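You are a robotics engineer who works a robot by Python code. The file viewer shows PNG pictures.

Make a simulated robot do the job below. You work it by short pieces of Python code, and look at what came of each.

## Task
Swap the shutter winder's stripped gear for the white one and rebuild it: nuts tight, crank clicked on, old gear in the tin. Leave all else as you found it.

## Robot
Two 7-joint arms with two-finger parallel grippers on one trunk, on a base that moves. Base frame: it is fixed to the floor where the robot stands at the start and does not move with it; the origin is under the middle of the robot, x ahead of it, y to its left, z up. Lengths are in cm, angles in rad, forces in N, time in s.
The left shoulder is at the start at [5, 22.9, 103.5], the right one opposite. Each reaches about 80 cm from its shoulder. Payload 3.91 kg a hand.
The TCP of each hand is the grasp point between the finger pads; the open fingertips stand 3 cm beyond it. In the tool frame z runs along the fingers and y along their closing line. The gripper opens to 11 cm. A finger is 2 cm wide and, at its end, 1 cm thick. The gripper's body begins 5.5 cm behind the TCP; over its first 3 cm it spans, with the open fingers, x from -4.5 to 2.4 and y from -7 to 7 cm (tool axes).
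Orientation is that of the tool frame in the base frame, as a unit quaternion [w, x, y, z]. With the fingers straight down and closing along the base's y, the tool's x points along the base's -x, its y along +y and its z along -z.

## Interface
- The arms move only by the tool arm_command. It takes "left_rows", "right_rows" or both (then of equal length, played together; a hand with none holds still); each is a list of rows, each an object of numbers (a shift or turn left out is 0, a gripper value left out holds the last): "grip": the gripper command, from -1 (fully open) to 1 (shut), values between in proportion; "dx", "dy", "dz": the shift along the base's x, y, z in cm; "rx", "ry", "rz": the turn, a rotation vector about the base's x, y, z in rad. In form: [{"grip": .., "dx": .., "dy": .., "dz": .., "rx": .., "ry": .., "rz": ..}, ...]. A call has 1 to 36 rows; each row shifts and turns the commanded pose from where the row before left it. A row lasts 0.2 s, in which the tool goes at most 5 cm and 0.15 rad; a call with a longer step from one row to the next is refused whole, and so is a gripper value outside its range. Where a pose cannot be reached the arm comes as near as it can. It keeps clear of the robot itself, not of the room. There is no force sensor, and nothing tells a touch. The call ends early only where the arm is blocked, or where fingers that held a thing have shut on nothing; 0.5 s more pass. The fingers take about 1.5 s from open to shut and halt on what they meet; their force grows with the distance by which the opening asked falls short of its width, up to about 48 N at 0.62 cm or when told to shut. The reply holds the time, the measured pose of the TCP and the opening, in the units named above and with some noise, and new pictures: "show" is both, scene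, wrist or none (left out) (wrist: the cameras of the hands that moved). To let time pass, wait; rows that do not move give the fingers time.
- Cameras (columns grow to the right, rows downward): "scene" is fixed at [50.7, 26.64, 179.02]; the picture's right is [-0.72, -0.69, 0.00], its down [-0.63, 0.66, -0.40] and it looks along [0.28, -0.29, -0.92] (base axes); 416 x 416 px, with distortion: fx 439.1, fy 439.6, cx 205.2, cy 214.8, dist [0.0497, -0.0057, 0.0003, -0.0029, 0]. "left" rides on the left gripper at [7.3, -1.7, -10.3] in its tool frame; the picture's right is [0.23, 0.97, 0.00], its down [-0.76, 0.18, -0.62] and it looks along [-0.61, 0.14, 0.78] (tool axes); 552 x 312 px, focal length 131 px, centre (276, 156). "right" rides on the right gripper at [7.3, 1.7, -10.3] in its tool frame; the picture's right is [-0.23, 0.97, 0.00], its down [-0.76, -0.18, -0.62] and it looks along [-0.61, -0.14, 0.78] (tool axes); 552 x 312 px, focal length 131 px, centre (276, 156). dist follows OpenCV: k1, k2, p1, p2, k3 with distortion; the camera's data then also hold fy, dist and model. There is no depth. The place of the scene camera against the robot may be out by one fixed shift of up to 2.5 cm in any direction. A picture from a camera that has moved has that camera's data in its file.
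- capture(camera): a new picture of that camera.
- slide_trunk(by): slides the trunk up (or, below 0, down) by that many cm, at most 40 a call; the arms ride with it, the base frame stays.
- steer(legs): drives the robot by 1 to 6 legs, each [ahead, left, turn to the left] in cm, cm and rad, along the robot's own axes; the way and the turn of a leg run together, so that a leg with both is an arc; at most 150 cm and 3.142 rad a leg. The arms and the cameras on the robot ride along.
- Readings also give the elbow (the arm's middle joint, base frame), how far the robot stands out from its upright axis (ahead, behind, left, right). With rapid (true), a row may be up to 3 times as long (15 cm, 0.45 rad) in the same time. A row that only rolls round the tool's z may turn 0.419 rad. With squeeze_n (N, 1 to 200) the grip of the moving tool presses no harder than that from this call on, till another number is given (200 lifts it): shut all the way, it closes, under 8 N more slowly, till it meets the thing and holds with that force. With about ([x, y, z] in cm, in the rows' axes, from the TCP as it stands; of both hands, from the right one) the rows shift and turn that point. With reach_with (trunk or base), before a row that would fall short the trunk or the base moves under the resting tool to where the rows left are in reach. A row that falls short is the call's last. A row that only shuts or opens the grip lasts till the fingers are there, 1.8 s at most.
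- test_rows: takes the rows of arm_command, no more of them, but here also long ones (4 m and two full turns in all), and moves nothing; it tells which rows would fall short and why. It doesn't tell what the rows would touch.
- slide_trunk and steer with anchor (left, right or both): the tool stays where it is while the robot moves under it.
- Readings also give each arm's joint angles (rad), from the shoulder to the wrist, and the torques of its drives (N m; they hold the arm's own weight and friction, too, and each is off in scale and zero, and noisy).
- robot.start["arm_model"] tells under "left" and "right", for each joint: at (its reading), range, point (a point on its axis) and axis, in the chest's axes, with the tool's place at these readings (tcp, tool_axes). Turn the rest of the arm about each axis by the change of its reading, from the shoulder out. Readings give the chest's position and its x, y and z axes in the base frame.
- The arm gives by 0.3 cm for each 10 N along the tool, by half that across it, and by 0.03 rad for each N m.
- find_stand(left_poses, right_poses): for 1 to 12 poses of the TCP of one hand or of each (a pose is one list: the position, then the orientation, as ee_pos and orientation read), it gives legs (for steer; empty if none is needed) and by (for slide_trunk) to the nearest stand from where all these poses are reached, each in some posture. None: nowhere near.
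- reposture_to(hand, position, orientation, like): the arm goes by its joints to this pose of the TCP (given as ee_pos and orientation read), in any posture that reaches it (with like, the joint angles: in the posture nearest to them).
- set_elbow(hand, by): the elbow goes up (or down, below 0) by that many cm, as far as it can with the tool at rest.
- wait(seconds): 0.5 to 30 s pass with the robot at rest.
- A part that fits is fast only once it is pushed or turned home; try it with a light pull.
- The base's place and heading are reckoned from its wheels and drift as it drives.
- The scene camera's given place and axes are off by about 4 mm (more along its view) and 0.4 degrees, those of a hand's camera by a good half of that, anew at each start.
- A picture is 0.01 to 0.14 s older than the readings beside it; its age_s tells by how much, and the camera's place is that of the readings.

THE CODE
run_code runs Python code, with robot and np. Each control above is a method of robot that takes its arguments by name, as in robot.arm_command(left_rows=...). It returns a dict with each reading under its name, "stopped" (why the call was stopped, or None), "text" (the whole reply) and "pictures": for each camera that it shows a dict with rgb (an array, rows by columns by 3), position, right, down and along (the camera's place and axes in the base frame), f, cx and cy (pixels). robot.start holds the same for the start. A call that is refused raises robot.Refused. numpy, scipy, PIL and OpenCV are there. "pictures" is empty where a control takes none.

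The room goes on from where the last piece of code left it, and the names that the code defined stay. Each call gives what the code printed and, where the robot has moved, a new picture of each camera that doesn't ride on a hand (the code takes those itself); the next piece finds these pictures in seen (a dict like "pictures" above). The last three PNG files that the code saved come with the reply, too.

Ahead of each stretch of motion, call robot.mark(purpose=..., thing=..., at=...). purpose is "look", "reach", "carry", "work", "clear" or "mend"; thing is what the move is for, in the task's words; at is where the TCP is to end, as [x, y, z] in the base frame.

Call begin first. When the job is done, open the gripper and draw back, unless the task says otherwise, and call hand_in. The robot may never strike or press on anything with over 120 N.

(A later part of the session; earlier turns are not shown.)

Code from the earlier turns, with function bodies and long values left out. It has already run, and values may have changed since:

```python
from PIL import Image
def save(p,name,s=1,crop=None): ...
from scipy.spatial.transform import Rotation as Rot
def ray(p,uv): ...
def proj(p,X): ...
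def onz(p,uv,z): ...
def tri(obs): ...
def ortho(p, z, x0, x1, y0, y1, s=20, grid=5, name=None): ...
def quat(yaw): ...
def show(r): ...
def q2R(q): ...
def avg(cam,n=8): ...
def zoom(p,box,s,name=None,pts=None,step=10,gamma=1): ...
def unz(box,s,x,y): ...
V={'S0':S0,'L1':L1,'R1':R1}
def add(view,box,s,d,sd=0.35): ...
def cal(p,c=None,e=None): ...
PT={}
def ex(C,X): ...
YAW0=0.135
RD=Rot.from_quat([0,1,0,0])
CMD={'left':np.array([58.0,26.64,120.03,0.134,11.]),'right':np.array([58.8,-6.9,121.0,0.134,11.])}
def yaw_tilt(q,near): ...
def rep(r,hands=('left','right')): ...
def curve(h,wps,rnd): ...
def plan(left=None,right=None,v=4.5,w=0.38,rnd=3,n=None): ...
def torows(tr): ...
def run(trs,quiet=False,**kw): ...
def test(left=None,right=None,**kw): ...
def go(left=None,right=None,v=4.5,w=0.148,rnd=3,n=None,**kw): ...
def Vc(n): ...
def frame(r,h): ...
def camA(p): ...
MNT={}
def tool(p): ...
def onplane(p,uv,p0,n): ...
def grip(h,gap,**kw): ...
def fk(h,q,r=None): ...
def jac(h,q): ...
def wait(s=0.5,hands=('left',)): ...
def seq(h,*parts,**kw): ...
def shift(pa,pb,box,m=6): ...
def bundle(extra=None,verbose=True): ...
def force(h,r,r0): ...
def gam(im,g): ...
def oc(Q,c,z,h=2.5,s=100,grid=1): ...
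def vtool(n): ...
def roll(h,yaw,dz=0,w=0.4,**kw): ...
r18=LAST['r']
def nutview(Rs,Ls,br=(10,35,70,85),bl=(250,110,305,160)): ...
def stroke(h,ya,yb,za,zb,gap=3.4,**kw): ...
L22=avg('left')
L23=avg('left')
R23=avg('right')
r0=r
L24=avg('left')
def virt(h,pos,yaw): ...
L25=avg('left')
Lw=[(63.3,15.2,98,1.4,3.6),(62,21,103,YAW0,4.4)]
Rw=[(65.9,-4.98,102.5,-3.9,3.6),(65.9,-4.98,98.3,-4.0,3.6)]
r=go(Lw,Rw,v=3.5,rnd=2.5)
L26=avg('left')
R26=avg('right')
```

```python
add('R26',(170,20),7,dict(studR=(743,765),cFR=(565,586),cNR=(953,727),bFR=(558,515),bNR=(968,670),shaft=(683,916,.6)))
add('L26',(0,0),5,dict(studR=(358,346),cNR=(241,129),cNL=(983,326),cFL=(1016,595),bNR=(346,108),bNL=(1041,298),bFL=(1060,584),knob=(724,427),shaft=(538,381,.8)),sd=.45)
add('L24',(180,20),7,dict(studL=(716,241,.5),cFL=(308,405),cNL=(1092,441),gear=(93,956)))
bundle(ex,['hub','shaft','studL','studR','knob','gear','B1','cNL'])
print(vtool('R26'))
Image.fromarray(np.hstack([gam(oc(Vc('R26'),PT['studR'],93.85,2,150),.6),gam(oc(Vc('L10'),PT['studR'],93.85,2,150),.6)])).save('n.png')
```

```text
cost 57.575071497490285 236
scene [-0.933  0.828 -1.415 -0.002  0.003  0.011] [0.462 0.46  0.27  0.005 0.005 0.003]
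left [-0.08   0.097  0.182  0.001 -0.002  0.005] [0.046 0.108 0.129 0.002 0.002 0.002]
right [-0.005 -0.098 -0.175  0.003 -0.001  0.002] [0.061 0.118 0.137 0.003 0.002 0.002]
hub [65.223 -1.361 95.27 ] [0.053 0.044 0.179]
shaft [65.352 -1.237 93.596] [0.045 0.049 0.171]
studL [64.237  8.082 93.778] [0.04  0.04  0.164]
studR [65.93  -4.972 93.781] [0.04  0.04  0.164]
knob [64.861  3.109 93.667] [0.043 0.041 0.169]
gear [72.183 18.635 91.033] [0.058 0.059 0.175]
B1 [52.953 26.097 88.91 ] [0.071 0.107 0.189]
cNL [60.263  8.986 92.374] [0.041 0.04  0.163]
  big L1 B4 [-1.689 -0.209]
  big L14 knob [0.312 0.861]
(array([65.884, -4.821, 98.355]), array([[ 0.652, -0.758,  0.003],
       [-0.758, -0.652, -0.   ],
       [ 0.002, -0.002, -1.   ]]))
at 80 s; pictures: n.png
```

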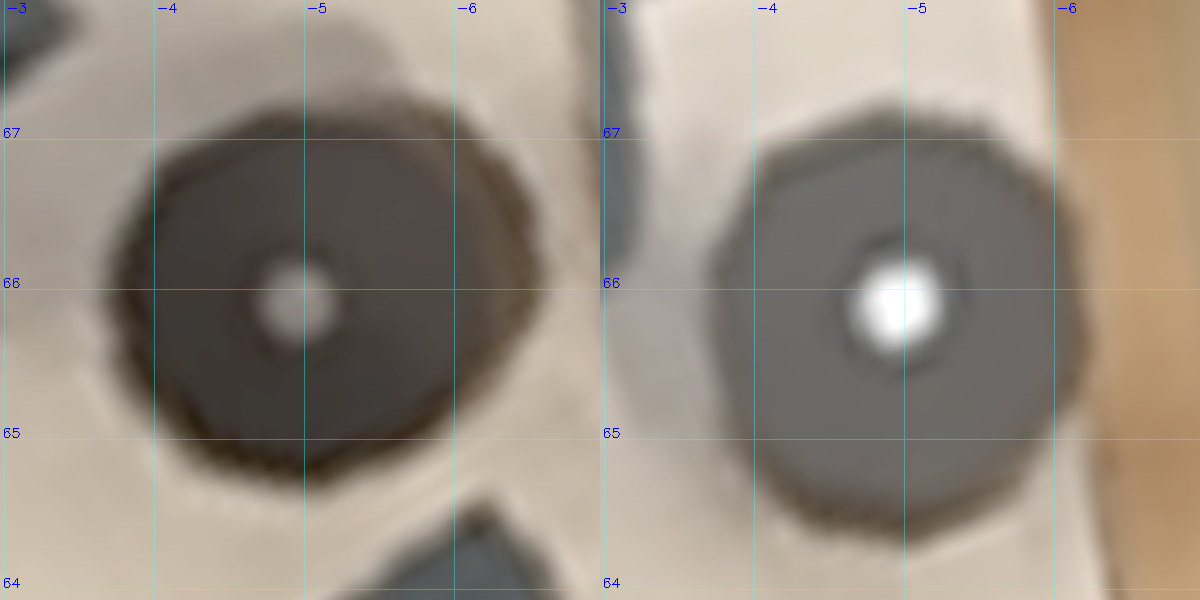

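```python
r=go(right=[(65.9,-5.03,95.75,-4.263,3.51)],v=1.5)
L27=avg('left');R27=avg('right');V['R27']=R27
rR0=seq('right',('g',0),('h',1));print(force('right',rR0,r))
L28=avg('left');R28=avg('right');V['R28']=R28
print(shift(R27,R28,(268,130,283,146)))
robot.mark(purpose='work',thing='right nut',at=[65.93,-4.97,96.4])
if np.abs(force('right',rR0,r)).max()<6 and 2.3<rR0['right_finger_gap']<2.65:
    r=roll('right',1.05,0.1,w=.36);print(force('right',r,rR0));turnsR=5.313
L29=avg('left');R29=avg('right')
nutview((L27,L28,L29),(R27,R28,R29),br=(45,40,105,100))
```

```text
t 81.5 stopped None chest [24.59, 1.65, 113.53]
  right cmd [65.9   -5.03  95.75  -4.263  3.51 ] err [-0.07  0.07  0.03] yawerr -0.003 tilt [-0.001 -0.002] gap 3.51 
     q [2.07, 0.562, -2.114, 1.984, -1.269, 1.185, 2.506] tq [10.34, -0.65, 5.47, -1.53, -0.09, -0.06, 0.04]
t 82.2 stopped None chest [24.59, 1.65, 113.53]
  right cmd [65.9   -5.03  95.75  -4.263  0.   ] err [-0.07  0.07  0.02] yawerr -0.005 tilt [-0.002 -0.003] gap 2.59 
     q [2.07, 0.562, -2.114, 1.984, -1.271, 1.185, 2.506] tq [11.04, -0.58, 5.57, -1.4, -0.07, 0.0, 0.06]
[ 0.336  0.396 -1.455]
(array([0.125, 0.125]), 0.9858988523483276)
t 85.8 stopped None chest [24.58, 1.65, 113.54]
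  right cmd [65.9  -5.03 95.85  1.05  0.  ] err [ 0.    0.06 -0.09] yawerr 0.004 tilt [ 0.002 -0.003] gap 2.59 
     q [1.792, 0.653, -1.784, 1.986, -1.443, 1.431, -2.756] tq [10.31, -0.06, 6.43, 0.2, 0.33, 0.27, 0.0]
[ 3.215  1.014 -1.75 ]
at 86 s; pictures: scene, r.png, l.png
```

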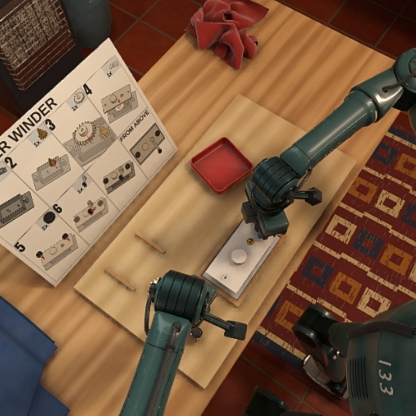

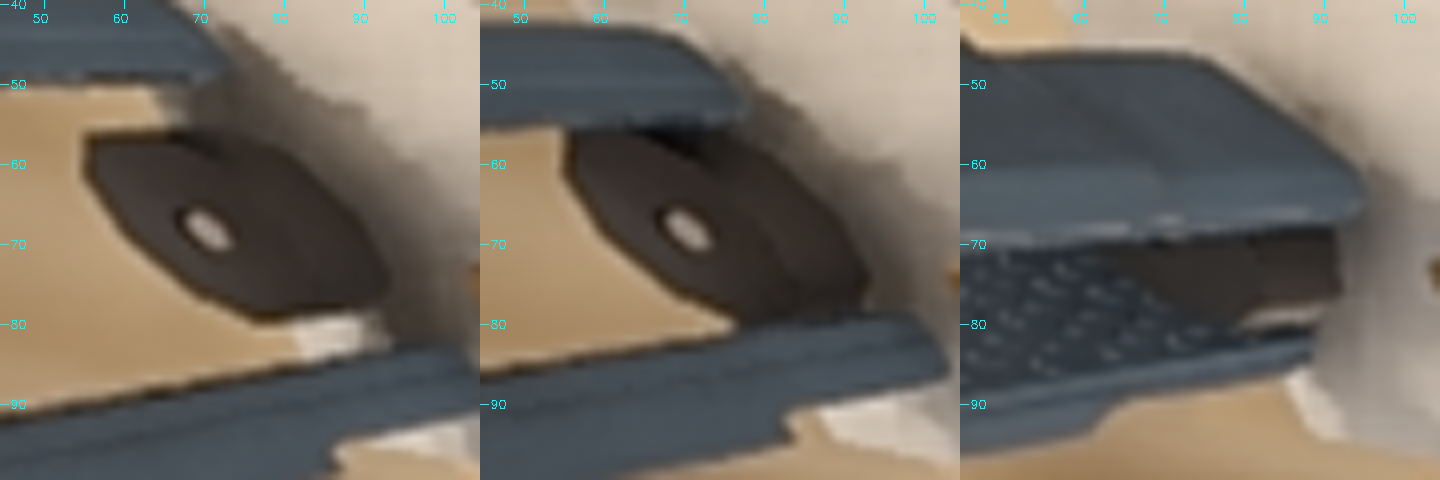

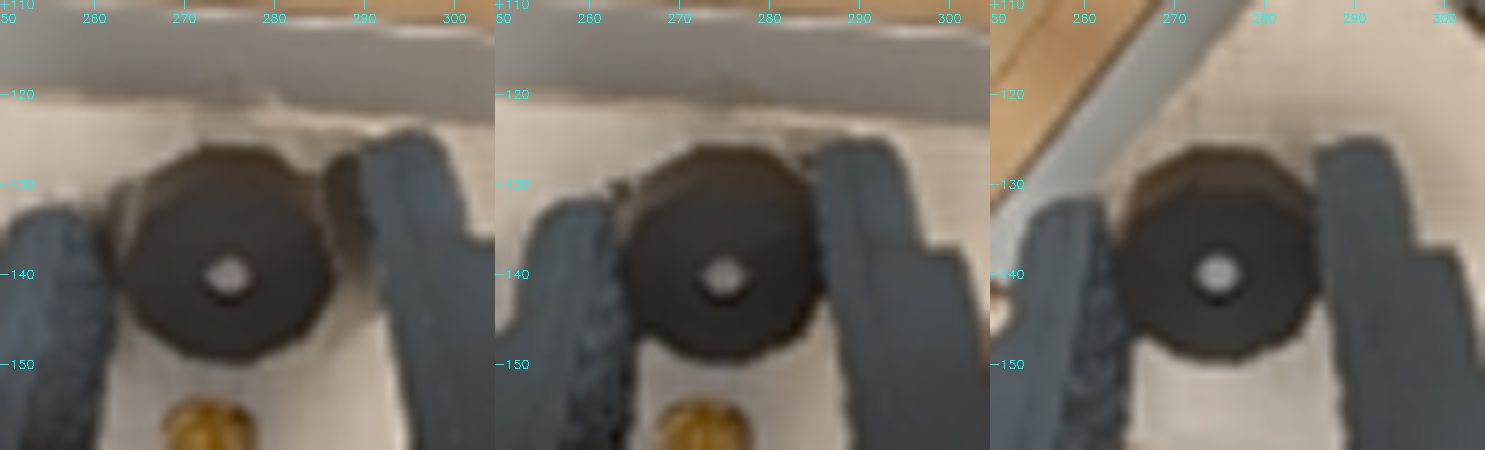

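```python
za=95.75;rR1=r
for i in range(5):
    za+=0.1
    ra,r,Ra=stroke('right',-4.605,1.05,za,za+(0.1 if i<2 else 0.4),gap=3.3);turnsR+=5.655
    F=force('right',r,rR1);print('turns',turnsR/6.283,F,'rise',r['right_ee_pos'][2]-ra['right_ee_pos'][2])
    if r['stopped'] or ra['stopped'] or np.abs(F[:2]).max()>12: break
    if i>=2 and F[2]>-4 and r['right_ee_pos'][2]-CMD['right'][2]>-.2: break
L30=avg('left');R30=avg('right')
nutview((L27,L29,L30),(R29,Ra,R30),br=(45,40,105,100))
```

```text
t 90.7 stopped None chest [24.57, 1.65, 113.51]
  right cmd [65.9   -5.03  95.85  -4.605  0.   ] err [-0.05  0.03 -0.08] yawerr -0.003 tilt [-0.002  0.004] gap 2.59 
     q [2.094, 0.55, -2.14, 1.984, -1.246, 1.164, 2.838] tq [10.54, -0.22, 5.64, -1.24, 0.17, 0.12, 0.03]
t 94.0 stopped None chest [24.6, 1.75, 113.33]
  right cmd [65.9  -5.03 95.95  1.05  0.  ] err [ 0.08  0.05 -0.04] yawerr -0.000 tilt [0.002 0.001] gap 2.59 
     q [1.787, 0.658, -1.772, 1.984, -1.438, 1.442, -2.758] tq [10.98, 0.34, 6.9, -0.31, 0.28, 0.43, -0.04]
turns 1.7456628998885881 [-0.48   0.907 -2.003] rise 0.14000000000000057
t 98.8 stopped None chest [24.6, 1.66, 113.42]
  right cmd [65.9   -5.03  95.95  -4.605  0.   ] err [0.04 0.05 0.  ] yawerr -0.003 tilt [0.001 0.001] gap 2.59 
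     q [2.096, 0.552, -2.14, 1.984, -1.244, 1.164, 2.836] tq [10.6, -0.76, 5.79, -1.53, -0.03, -0.01, 0.04]
t 102.2 stopped None chest [24.62, 1.64, 113.42]
  right cmd [65.9  -5.03 96.05  1.05  0.  ] err [ 0.03 -0.01  0.02] yawerr -0.000 tilt [-0.002 -0.001] gap 2.59 
     q [1.796, 0.654, -1.778, 1.984, -1.436, 1.436, -2.756] tq [10.32, -0.72, 6.89, -0.36, 0.36, -0.34, -0.05]
turns 2.645710647779723 [-0.866 -3.039  0.517] rise 0.11999999999999034
t 107.2 stopped None chest [24.61, 1.66, 113.38]
  right cmd [65.9   -5.03  96.05  -4.605  0.   ] err [ 0.02  0.1  -0.02] yawerr -0.003 tilt [0.003 0.   ] gap 2.59 
     q [2.098, 0.557, -2.135, 1.986, -1.246, 1.169, 2.836] tq [10.73, -0.7, 5.94, -1.55, 0.07, -0.04, 0.03]
t 110.9 stopped None chest [24.6, 1.63, 113.41]
  right cmd [65.9  -5.03 96.45  1.05  0.  ] err [-0.06 -0.08 -0.22] yawerr -0.001 tilt [-0.002 -0.001] gap 2.59 
     q [1.782, 0.66, -1.754, 1.988, -1.44, 1.457, -2.751] tq [13.62, 0.19, 8.74, -0.72, 0.17, 0.05, 0.03]
turns 3.545758395670858 [-1.346 -0.786 -7.936] rise 0.20000000000000284
t 115.6 stopped None chest [24.55, 1.63, 113.4]
  right cmd [65.9   -5.03  96.15  -4.605  0.   ] err [-0.09  0.07  0.11] yawerr -0.005 tilt [ 0.003 -0.003] gap 2.58 
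     q [2.103, 0.555, -2.135, 1.986, -1.239, 1.169, 2.838] tq [10.31, -0.01, 5.45, -1.6, 0.03, 0.05, -0.03]
t 119.0 stopped None chest [24.55, 1.64, 113.43]
  right cmd [65.9  -5.03 96.55  1.05  0.  ] err [0.02 0.1  0.  ] yawerr -0.001 tilt [ 0.003 -0.001] gap 2.58 
     q [1.785, 0.66, -1.747, 1.984, -1.435, 1.463, -2.754] tq [10.67, 0.42, 6.45, -0.48, -0.01, 0.03, -0.03]
turns 4.445806143561993 [-2.154 -0.685  0.376] rise 0.28999999999999204
at 119 s; pictures: scene, r.png, l.png
```

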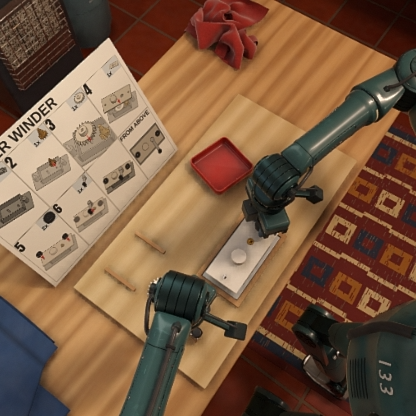

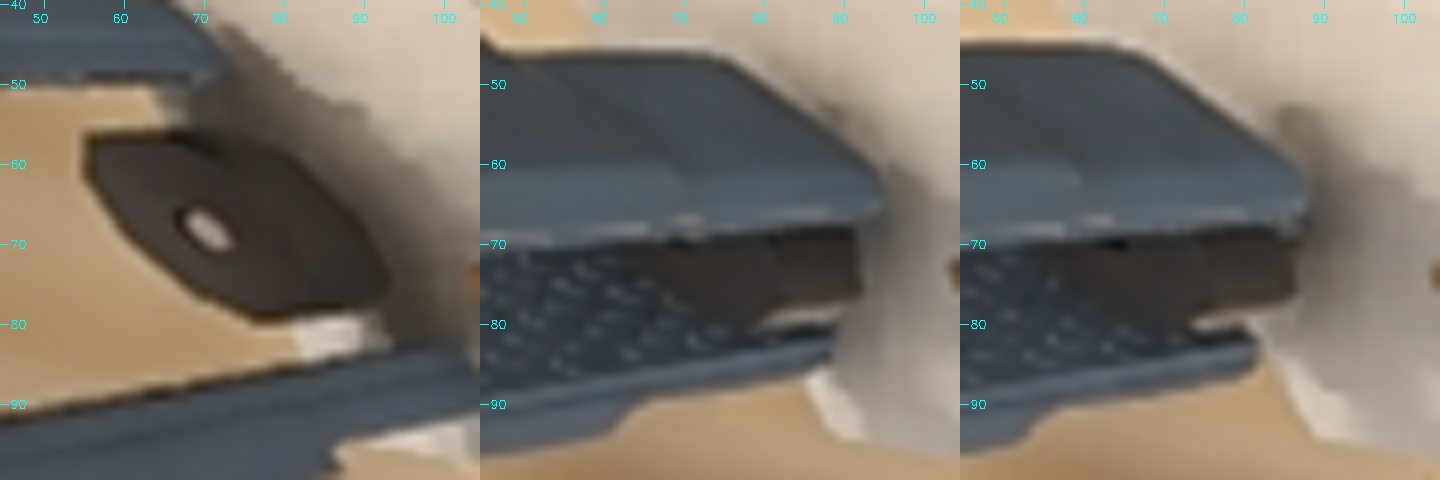

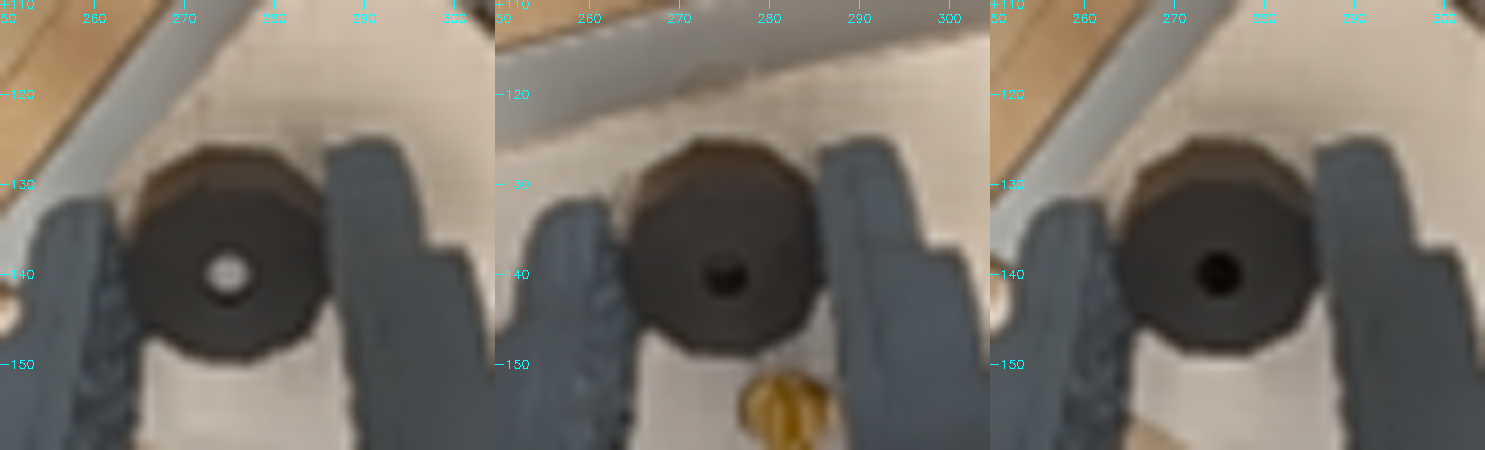

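```python
robot.mark(purpose='carry',thing='right nut',at=[66.5,-13.5,92.4])
r=go(right=[(65.9,-5.03,98.3)],v=.8);F=force('right',r,rR1);print(F)
L31=avg('left');R31=avg('right');V['R31']=R31;V['L31']=L31
d,_=shift(R30,R31,(267,128,284,148));print(d,_)
if abs(F[2])<4 and abs(d[1])<1:
    r=go(right=[(66.5,-13.5,98.3),(66.5,-13.5,92.9)],v=2.5,rnd=2.5);r0=r
    r=go(right=[(None,None,92.38)],v=.25);print(force('right',r,r0))
R32=avg('right');V['R32']=R32;L32=avg('left');V['L32']=L32;print(shift(R31,R32,(267,128,284,148)))
zoom(R32,(170,20,390,180),7,'r.png');zoom(L32,(0,0,300,170),5,'l.png')
```

```text
t 120.2 stopped None chest [24.61, 1.69, 113.36]
  right cmd [65.9  -5.03 98.3   1.05  0.  ] err [-0.07  0.23  0.21] yawerr -0.003 tilt [ 0.002 -0.003] gap 2.58 
     q [1.833, 0.66, -1.742, 1.981, -1.388, 1.48, -2.759] tq [10.54, 0.01, 6.74, -0.71, -0.03, 0.06, 0.07]
[-2.298 -0.84   0.012]
[0. 0.] 0.9334599375724792
t 122.0 stopped None chest [24.62, 1.68, 113.4]
  right cmd [ 66.5  -13.5   92.9    1.05   0.  ] err [-0.05  0.18  0.01] yawerr -0.003 tilt [-0.001  0.006] gap 2.58 
     q [1.744, 0.925, -1.829, 2.068, -1.532, 1.419, -2.93] tq [10.17, -0.36, 6.32, -0.04, -0.07, -0.02, 0.06]
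t 123.7 stopped None chest [24.61, 1.69, 113.4]
  right cmd [ 66.5  -13.5   92.38   1.05   0.  ] err [0.   0.08 0.21] yawerr -0.000 tilt [-0.002 -0.001] gap 2.58 
     q [1.737, 0.927, -1.833, 2.07, -1.545, 1.41, -2.929] tq [8.77, -0.12, 5.33, 0.11, 0.05, 0.13, 0.05]
[0.768 0.605 3.113]
(array([0.125, 0.25 ]), 0.8509331941604614)
at 124 s; pictures: scene, r.png, l.png
```

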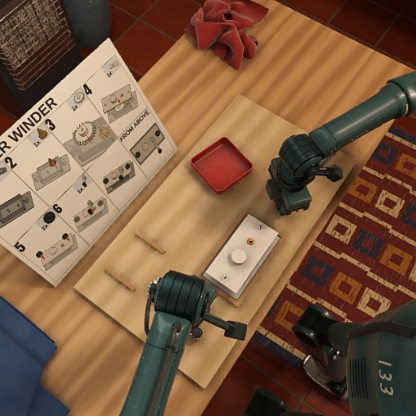

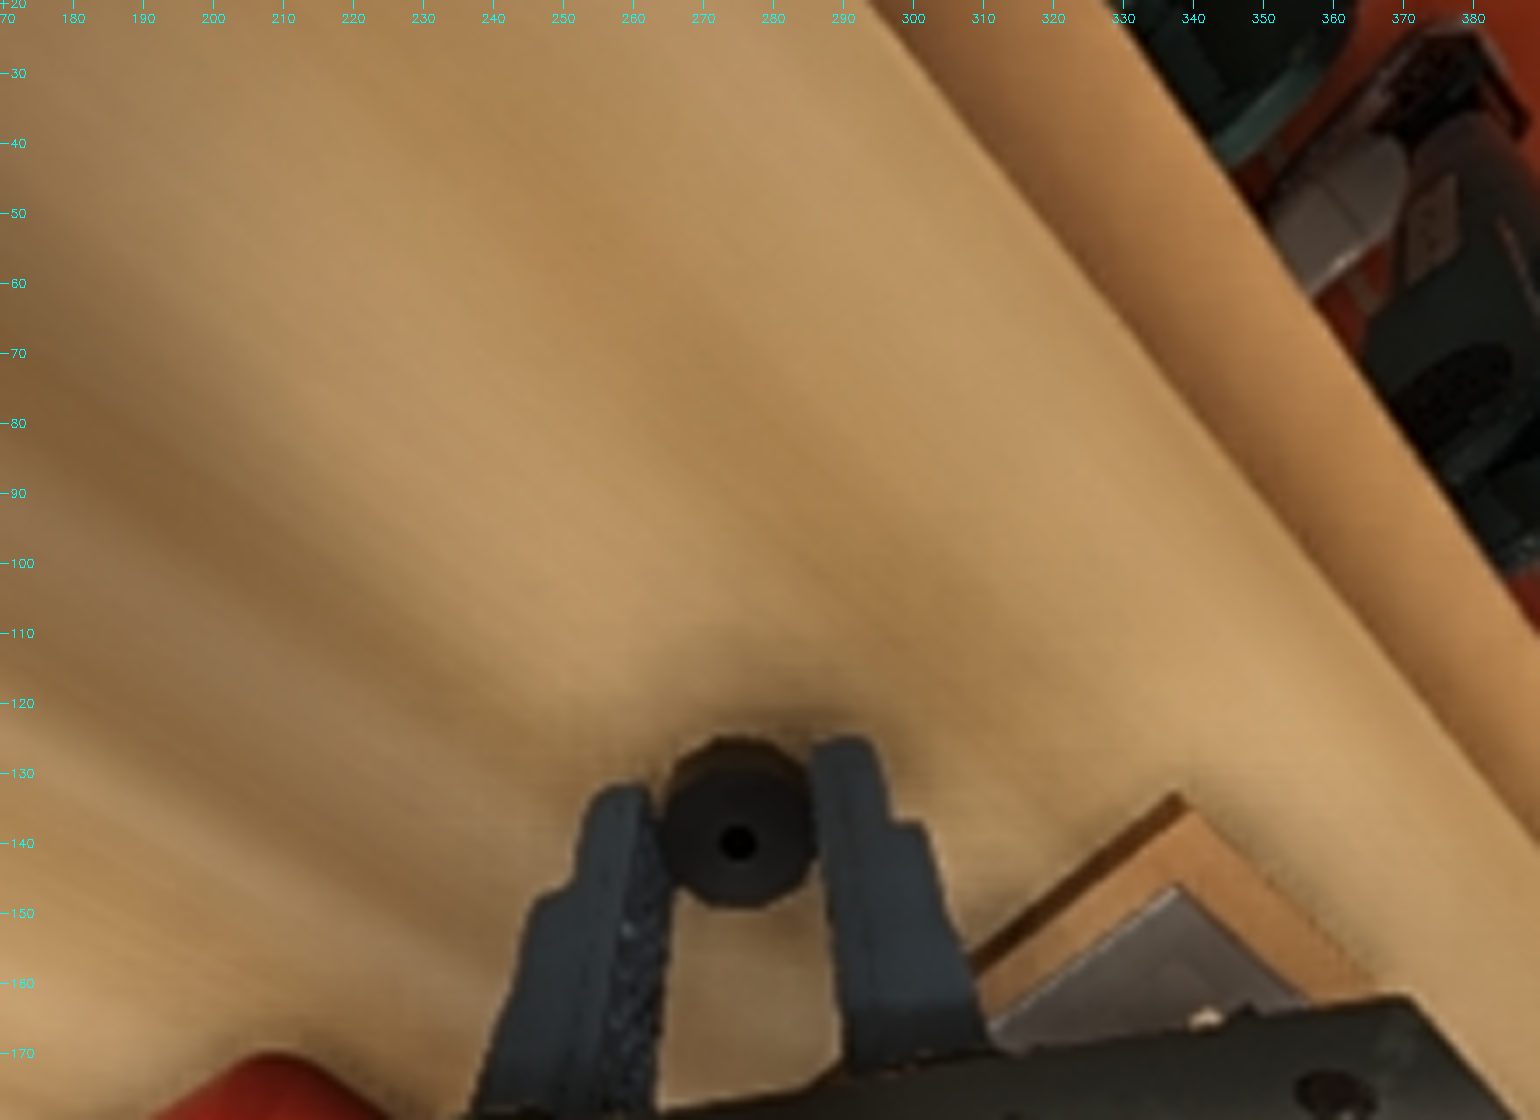

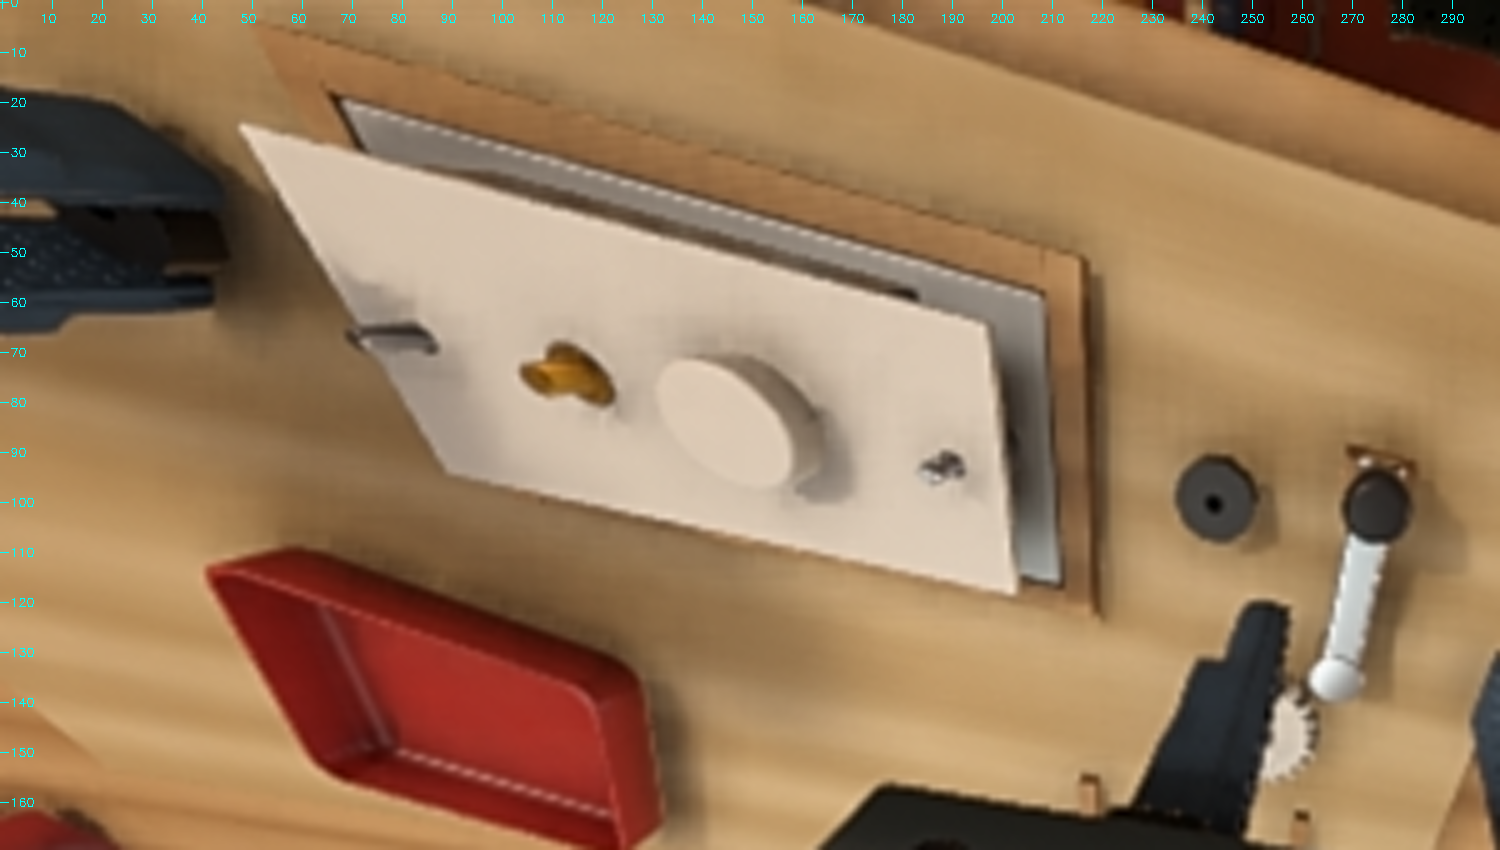

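```python
NUTRTCP=np.array([66.5,-13.42,92.55])
for pos,yaw in [((60,-20,103),0.6),((62,-20,103),0.5),((62,-20,101),0.4)]:
    print(pos,proj(virt('right',pos,yaw),[PT['studR'],PT['knob'],PT['studL'],PT['studL']+[0,0,3]]).ravel())
robot.mark(purpose='clear',thing='right nut',at=[62,-20,103])
r=seq('right',('g',3.6),('h',1))
R33=avg('right');V['R33']=R33;print(shift(R32,R33,(270,130,282,146)))
robot.mark(purpose='reach',thing='cover',at=[64.9,3.11,95.7])
Rw=[(66.5,-13.5,98,1.0,3.6),(62,-20,103,0.5,4.0)]
Lw=[(64.9,3.16,102,YAW0,4.4),(64.9,3.16,98.3,YAW0,4.4)]
r=go(Lw,Rw,v=3,rnd=2.5)
L34=avg('left');V['L34']=L34;R34=avg('right');V['R34']=R34
zoom(L34,(170,20,390,180),7,'l.png');zoom(R34,(280,40,552,200),5,'r.png')
```

```text
(60, -20, 103) [333.54  166.652 367.9   172.794 387.929 177.016 397.954 188.217]
(62, -20, 103) [346.447 154.403 385.621 158.524 409.111 161.66  422.414 172.65 ]
(62, -20, 101) [358.323 155.246 404.391 156.186 432.949 157.561 451.105 169.824]
t 124.5 stopped None chest [24.62, 1.68, 113.4]
  right cmd [ 66.5  -13.5   92.38   1.05   3.6 ] err [-0.03  0.02 -0.03] yawerr -0.000 tilt [-0.002 -0.001] gap 3.56 
     q [1.735, 0.927, -1.834, 2.07, -1.546, 1.408, -2.927] tq [9.39, -0.32, 6.17, -0.15, -0.03, -0.02, 0.02]
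(array([0.125, 0.75 ]), 0.9785484075546265)
t 126.8 stopped None chest [24.62, 1.69, 113.39]
  left cmd [64.9    3.16  98.3    0.135  4.4  ] err [-0.13 -0.07  0.07] yawerr 0.005 tilt [ 0.    -0.002] gap 4.48 
     q [1.827, 0.145, -1.735, 1.653, 1.813, -1.428, 1.478] tq [12.2, 1.53, 6.24, -1.69, 0.01, 0.03, 0.04]
  right cmd [ 62.  -20.  103.    0.5   4. ] err [-0.23  0.01  0.2 ] yawerr 0.001 tilt [-0.004 -0.001] gap 3.87 
     q [1.998, 1.196, -1.724, 2.232, -1.299, 1.672, -2.468] tq [7.03, -2.81, 5.44, -1.52, 0.11, 0.06, 0.05]
at 127 s; pictures: scene, l.png, r.png
```

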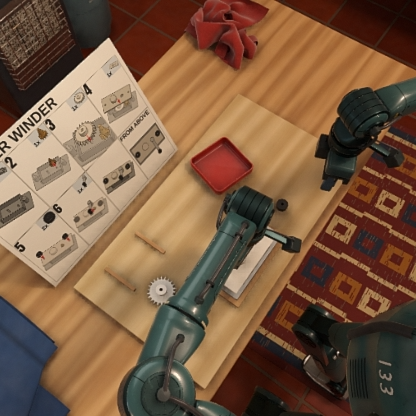

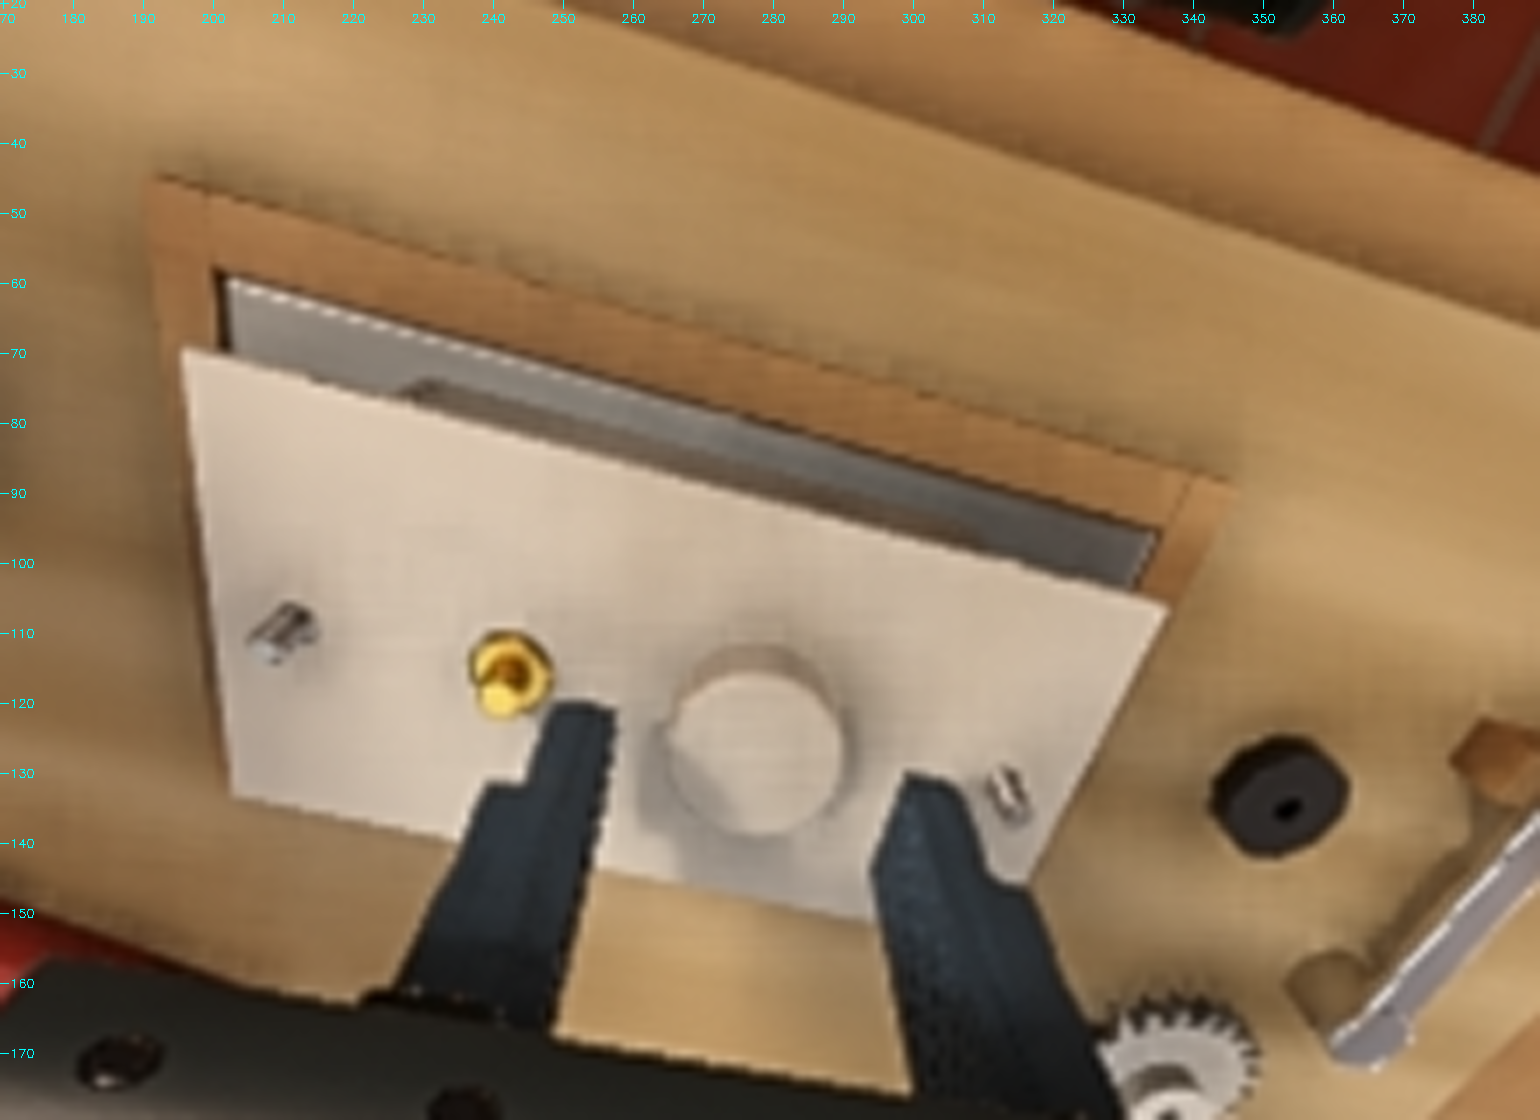

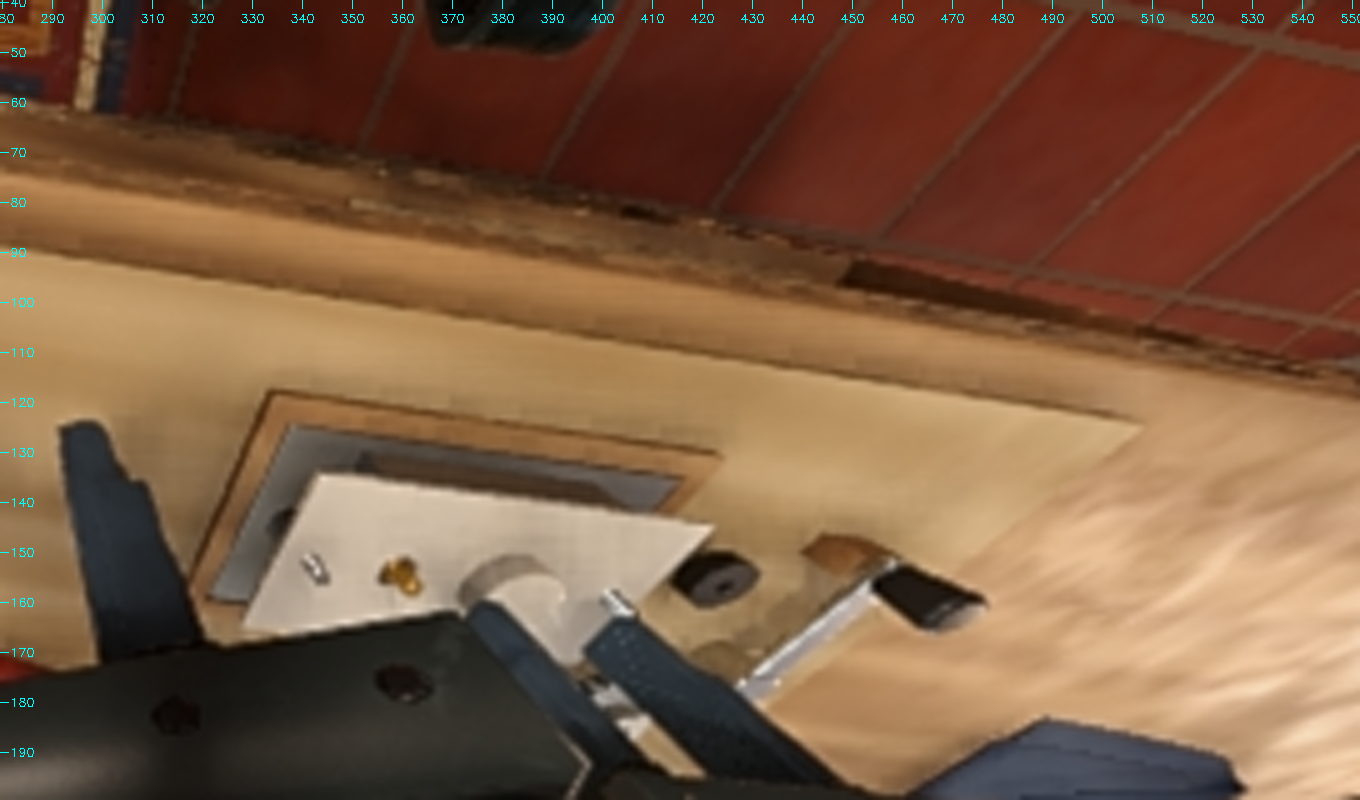

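```python
r=go([(64.93,3.17,95.7)],v=1.2);r0=r
L35=avg('left');V['L35']=L35
rC0=seq('left',('g',0),('h',2));print(force('left',rC0,r0))
L36=avg('left');V['L36']=L36
robot.mark(purpose='carry',thing='cover',at=[64.93,3.17,98.0])
r=go([(None,None,96.6)],v=.4);F=force('left',r,rC0);print(F)
L37=avg('left');V['L37']=L37
if abs(F[2])<7:
    r=go([(None,None,98.0)],v=.6);print(force('left',r,rC0))
L38=avg('left');V['L38']=L38;R38=avg('right');V['R38']=R38;rC2=r
b=(170,50,360,175)
Image.fromarray(np.vstack([zoom(L36,b,6),zoom(L38,b,6)])).save('l.png');zoom(R38,(300,100,460,200),8,'r.png')
```

```text
t 127.9 stopped None chest [24.62, 1.68, 113.4]
  left cmd [64.93   3.17  95.7    0.135  4.4  ] err [ 0.09 -0.05 -0.17] yawerr 0.005 tilt [ 0.    -0.002] gap 4.48 
     q [1.782, 0.141, -1.766, 1.656, 1.766, -1.391, 1.485] tq [12.12, 1.12, 6.03, -0.98, 0.18, 0.09, 0.05]
t 129.2 stopped None chest [24.62, 1.68, 113.39]
  left cmd [64.93   3.17  95.7    0.135  0.   ] err [ 0.04 -0.05 -0.17] yawerr 0.005 tilt [ 0.    -0.002] gap 3.02 
     q [1.782, 0.143, -1.766, 1.658, 1.766, -1.391, 1.485] tq [11.98, 0.54, 6.36, -1.79, 0.01, 0.05, 0.03]
[-1.038  0.25  -0.067]
t 130.3 stopped None chest [24.62, 1.69, 113.39]
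  left cmd [64.93   3.17  96.6    0.135  0.   ] err [-0.11 -0.03 -0.07] yawerr 0.005 tilt [ 0.    -0.002] gap 3.02 
     q [1.798, 0.145, -1.751, 1.658, 1.78, -1.41, 1.482] tq [12.46, 0.53, 6.43, -1.94, 0.13, -0.05, 0.0]
[ 0.455 -0.443 -1.121]
t 131.4 stopped None chest [24.62, 1.68, 113.39]
  left cmd [64.93   3.17  98.     0.135  0.   ] err [-0.16  0.   -0.1 ] yawerr 0.005 tilt [ 0.    -0.002] gap 3.02 
     q [1.813, 0.148, -1.73, 1.653, 1.799, -1.433, 1.478] tq [12.55, 0.72, 6.87, -1.61, 0.12, -0.04, 0.08]
[ 0.759 -0.375 -1.9  ]
at 131 s; pictures: scene, l.png, r.png
```

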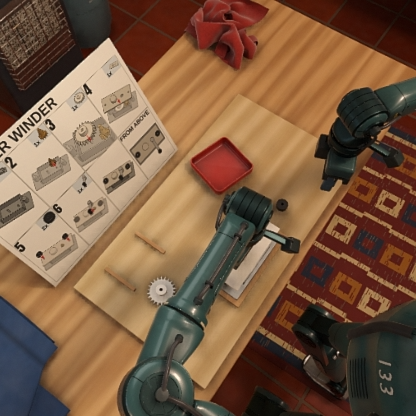

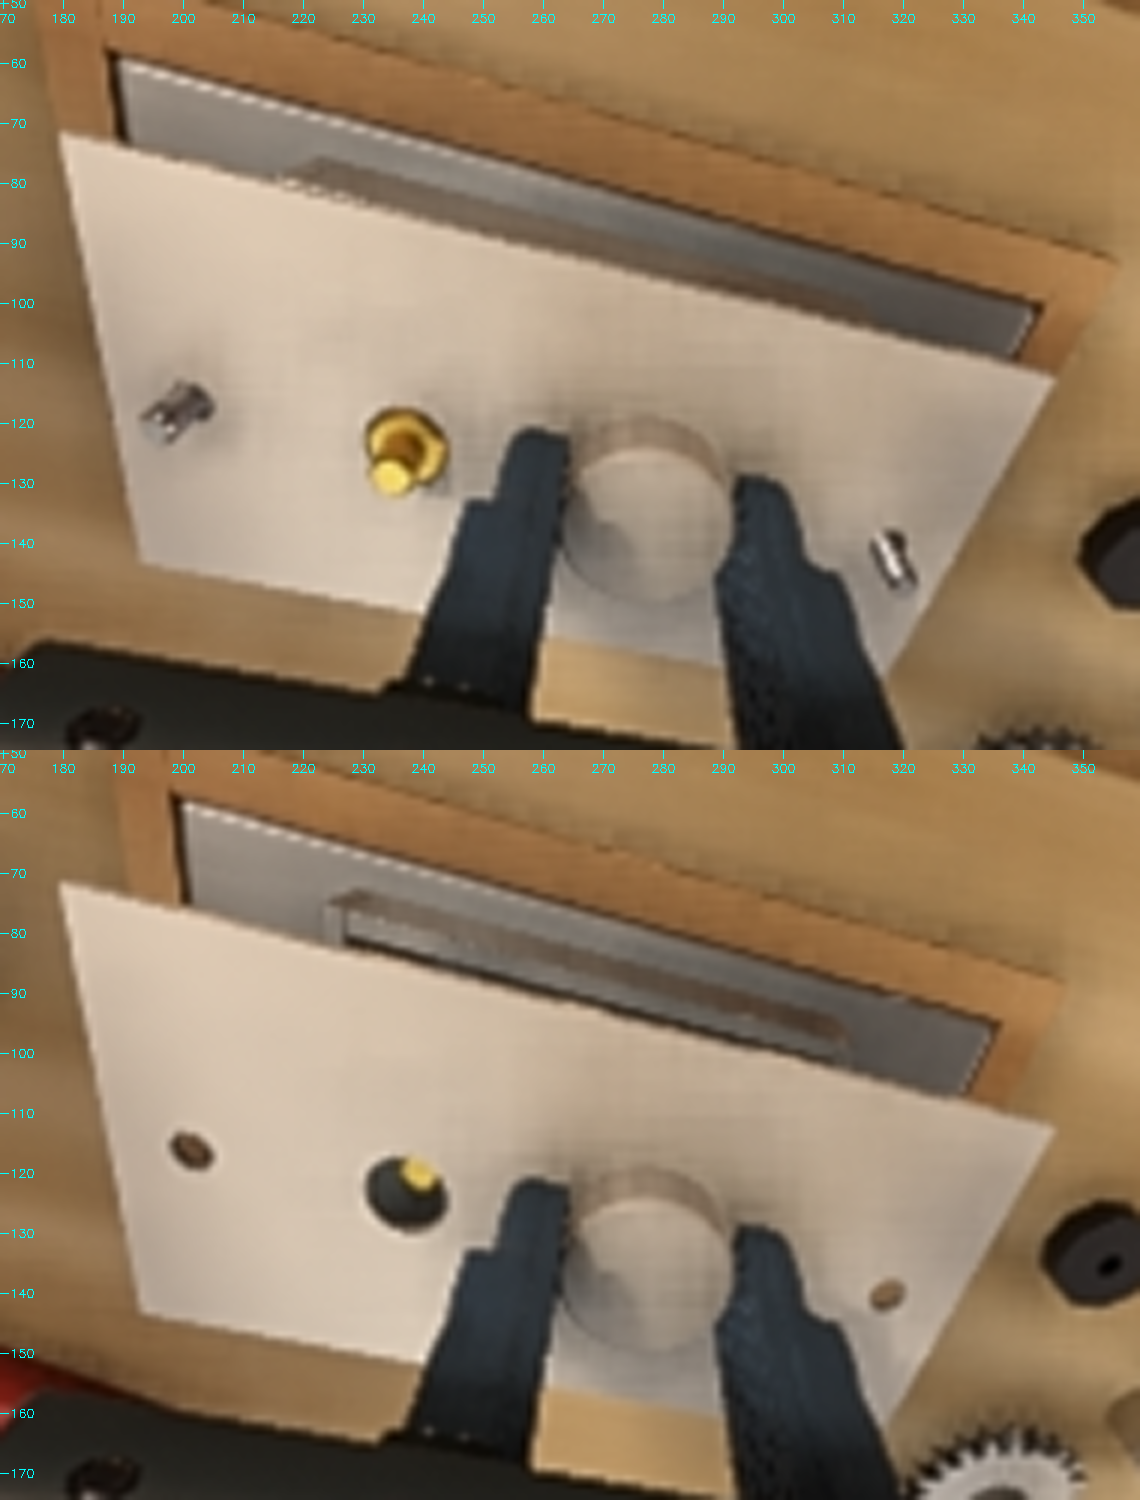

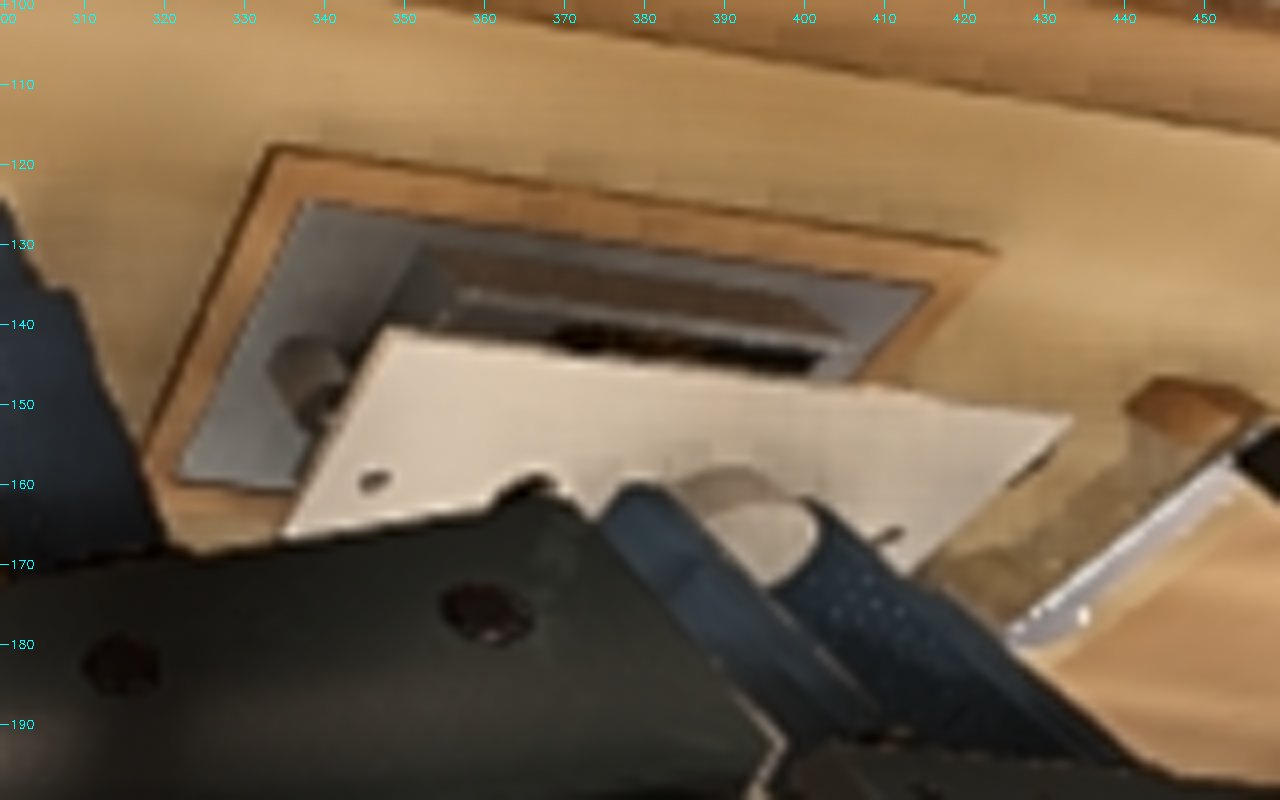

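```python
test(None,[(64.9,3.1,101,YAW0),(64.9,3.1,94),(64.9,3.1,100),(83,-12.3,100),(83,-12.3,93.5),(83,-12.3,100),(72.2,18.6,100),(72.2,18.6,93)],w=.148,v=8,rnd=0)
test([(64.93,3.17,101),(59,41,101)],None,w=.148)
```

```text
16 rows right hand would fall short: row 3, 4, 5, 6, 7, 13, 14, 15, 16 (row 3: the arm would meet the other arm; short by 5.0 cm and 0.07 rad; the last pose is in reach with the trunk moved by -20.0 cm; with reach_with the robot looks for a place from which the rows are in reach)
11 rows every row is in reach
at 131 s; pictures: scene
```

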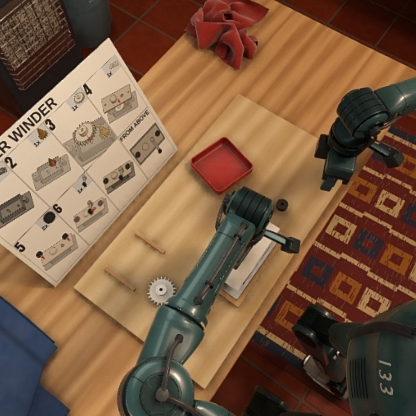

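```python
robot.mark(purpose='carry',thing='cover',at=[59,41,101])
r=go([(64.93,3.17,101),(59,41,101)],v=4,rnd=2)
L39=avg('left');S39=avg('scene',12);R39=avg('right');V.update(L39=L39,S39=S39,R39=R39)
print(shift(L38,L39,(265,115,292,150)))
test(None,[(64.9,3.1,101,YAW0),(64.9,3.1,94),(64.9,3.1,100),(83,-12.3,100),(83,-12.3,93.5),(83,-12.3,100),(72.2,18.6,100),(72.2,18.6,93)],w=.148,v=8,rnd=0)
zoom(S39,(135,190,305,320),8,'s.png');zoom(R39,(300,100,460,200),8,'r.png');save(L39,'l.png',2)
```

```text
t 134.2 stopped None chest [24.62, 1.69, 113.35]
  left cmd [ 59.     41.    101.      0.135   0.   ] err [ 0.09  0.07 -0.13] yawerr 0.005 tilt [ 0.    -0.002] gap 3.02 
     q [1.92, 1.283, -1.754, 1.981, 1.719, -1.667, 0.703] tq [7.16, -3.1, 6.02, -0.87, -0.08, 0.1, 0.08]
(array([ 0.25 , -0.625]), 0.8742009997367859)
16 rows every row is in reach
at 134 s; pictures: scene, s.png, r.png, l.png
```

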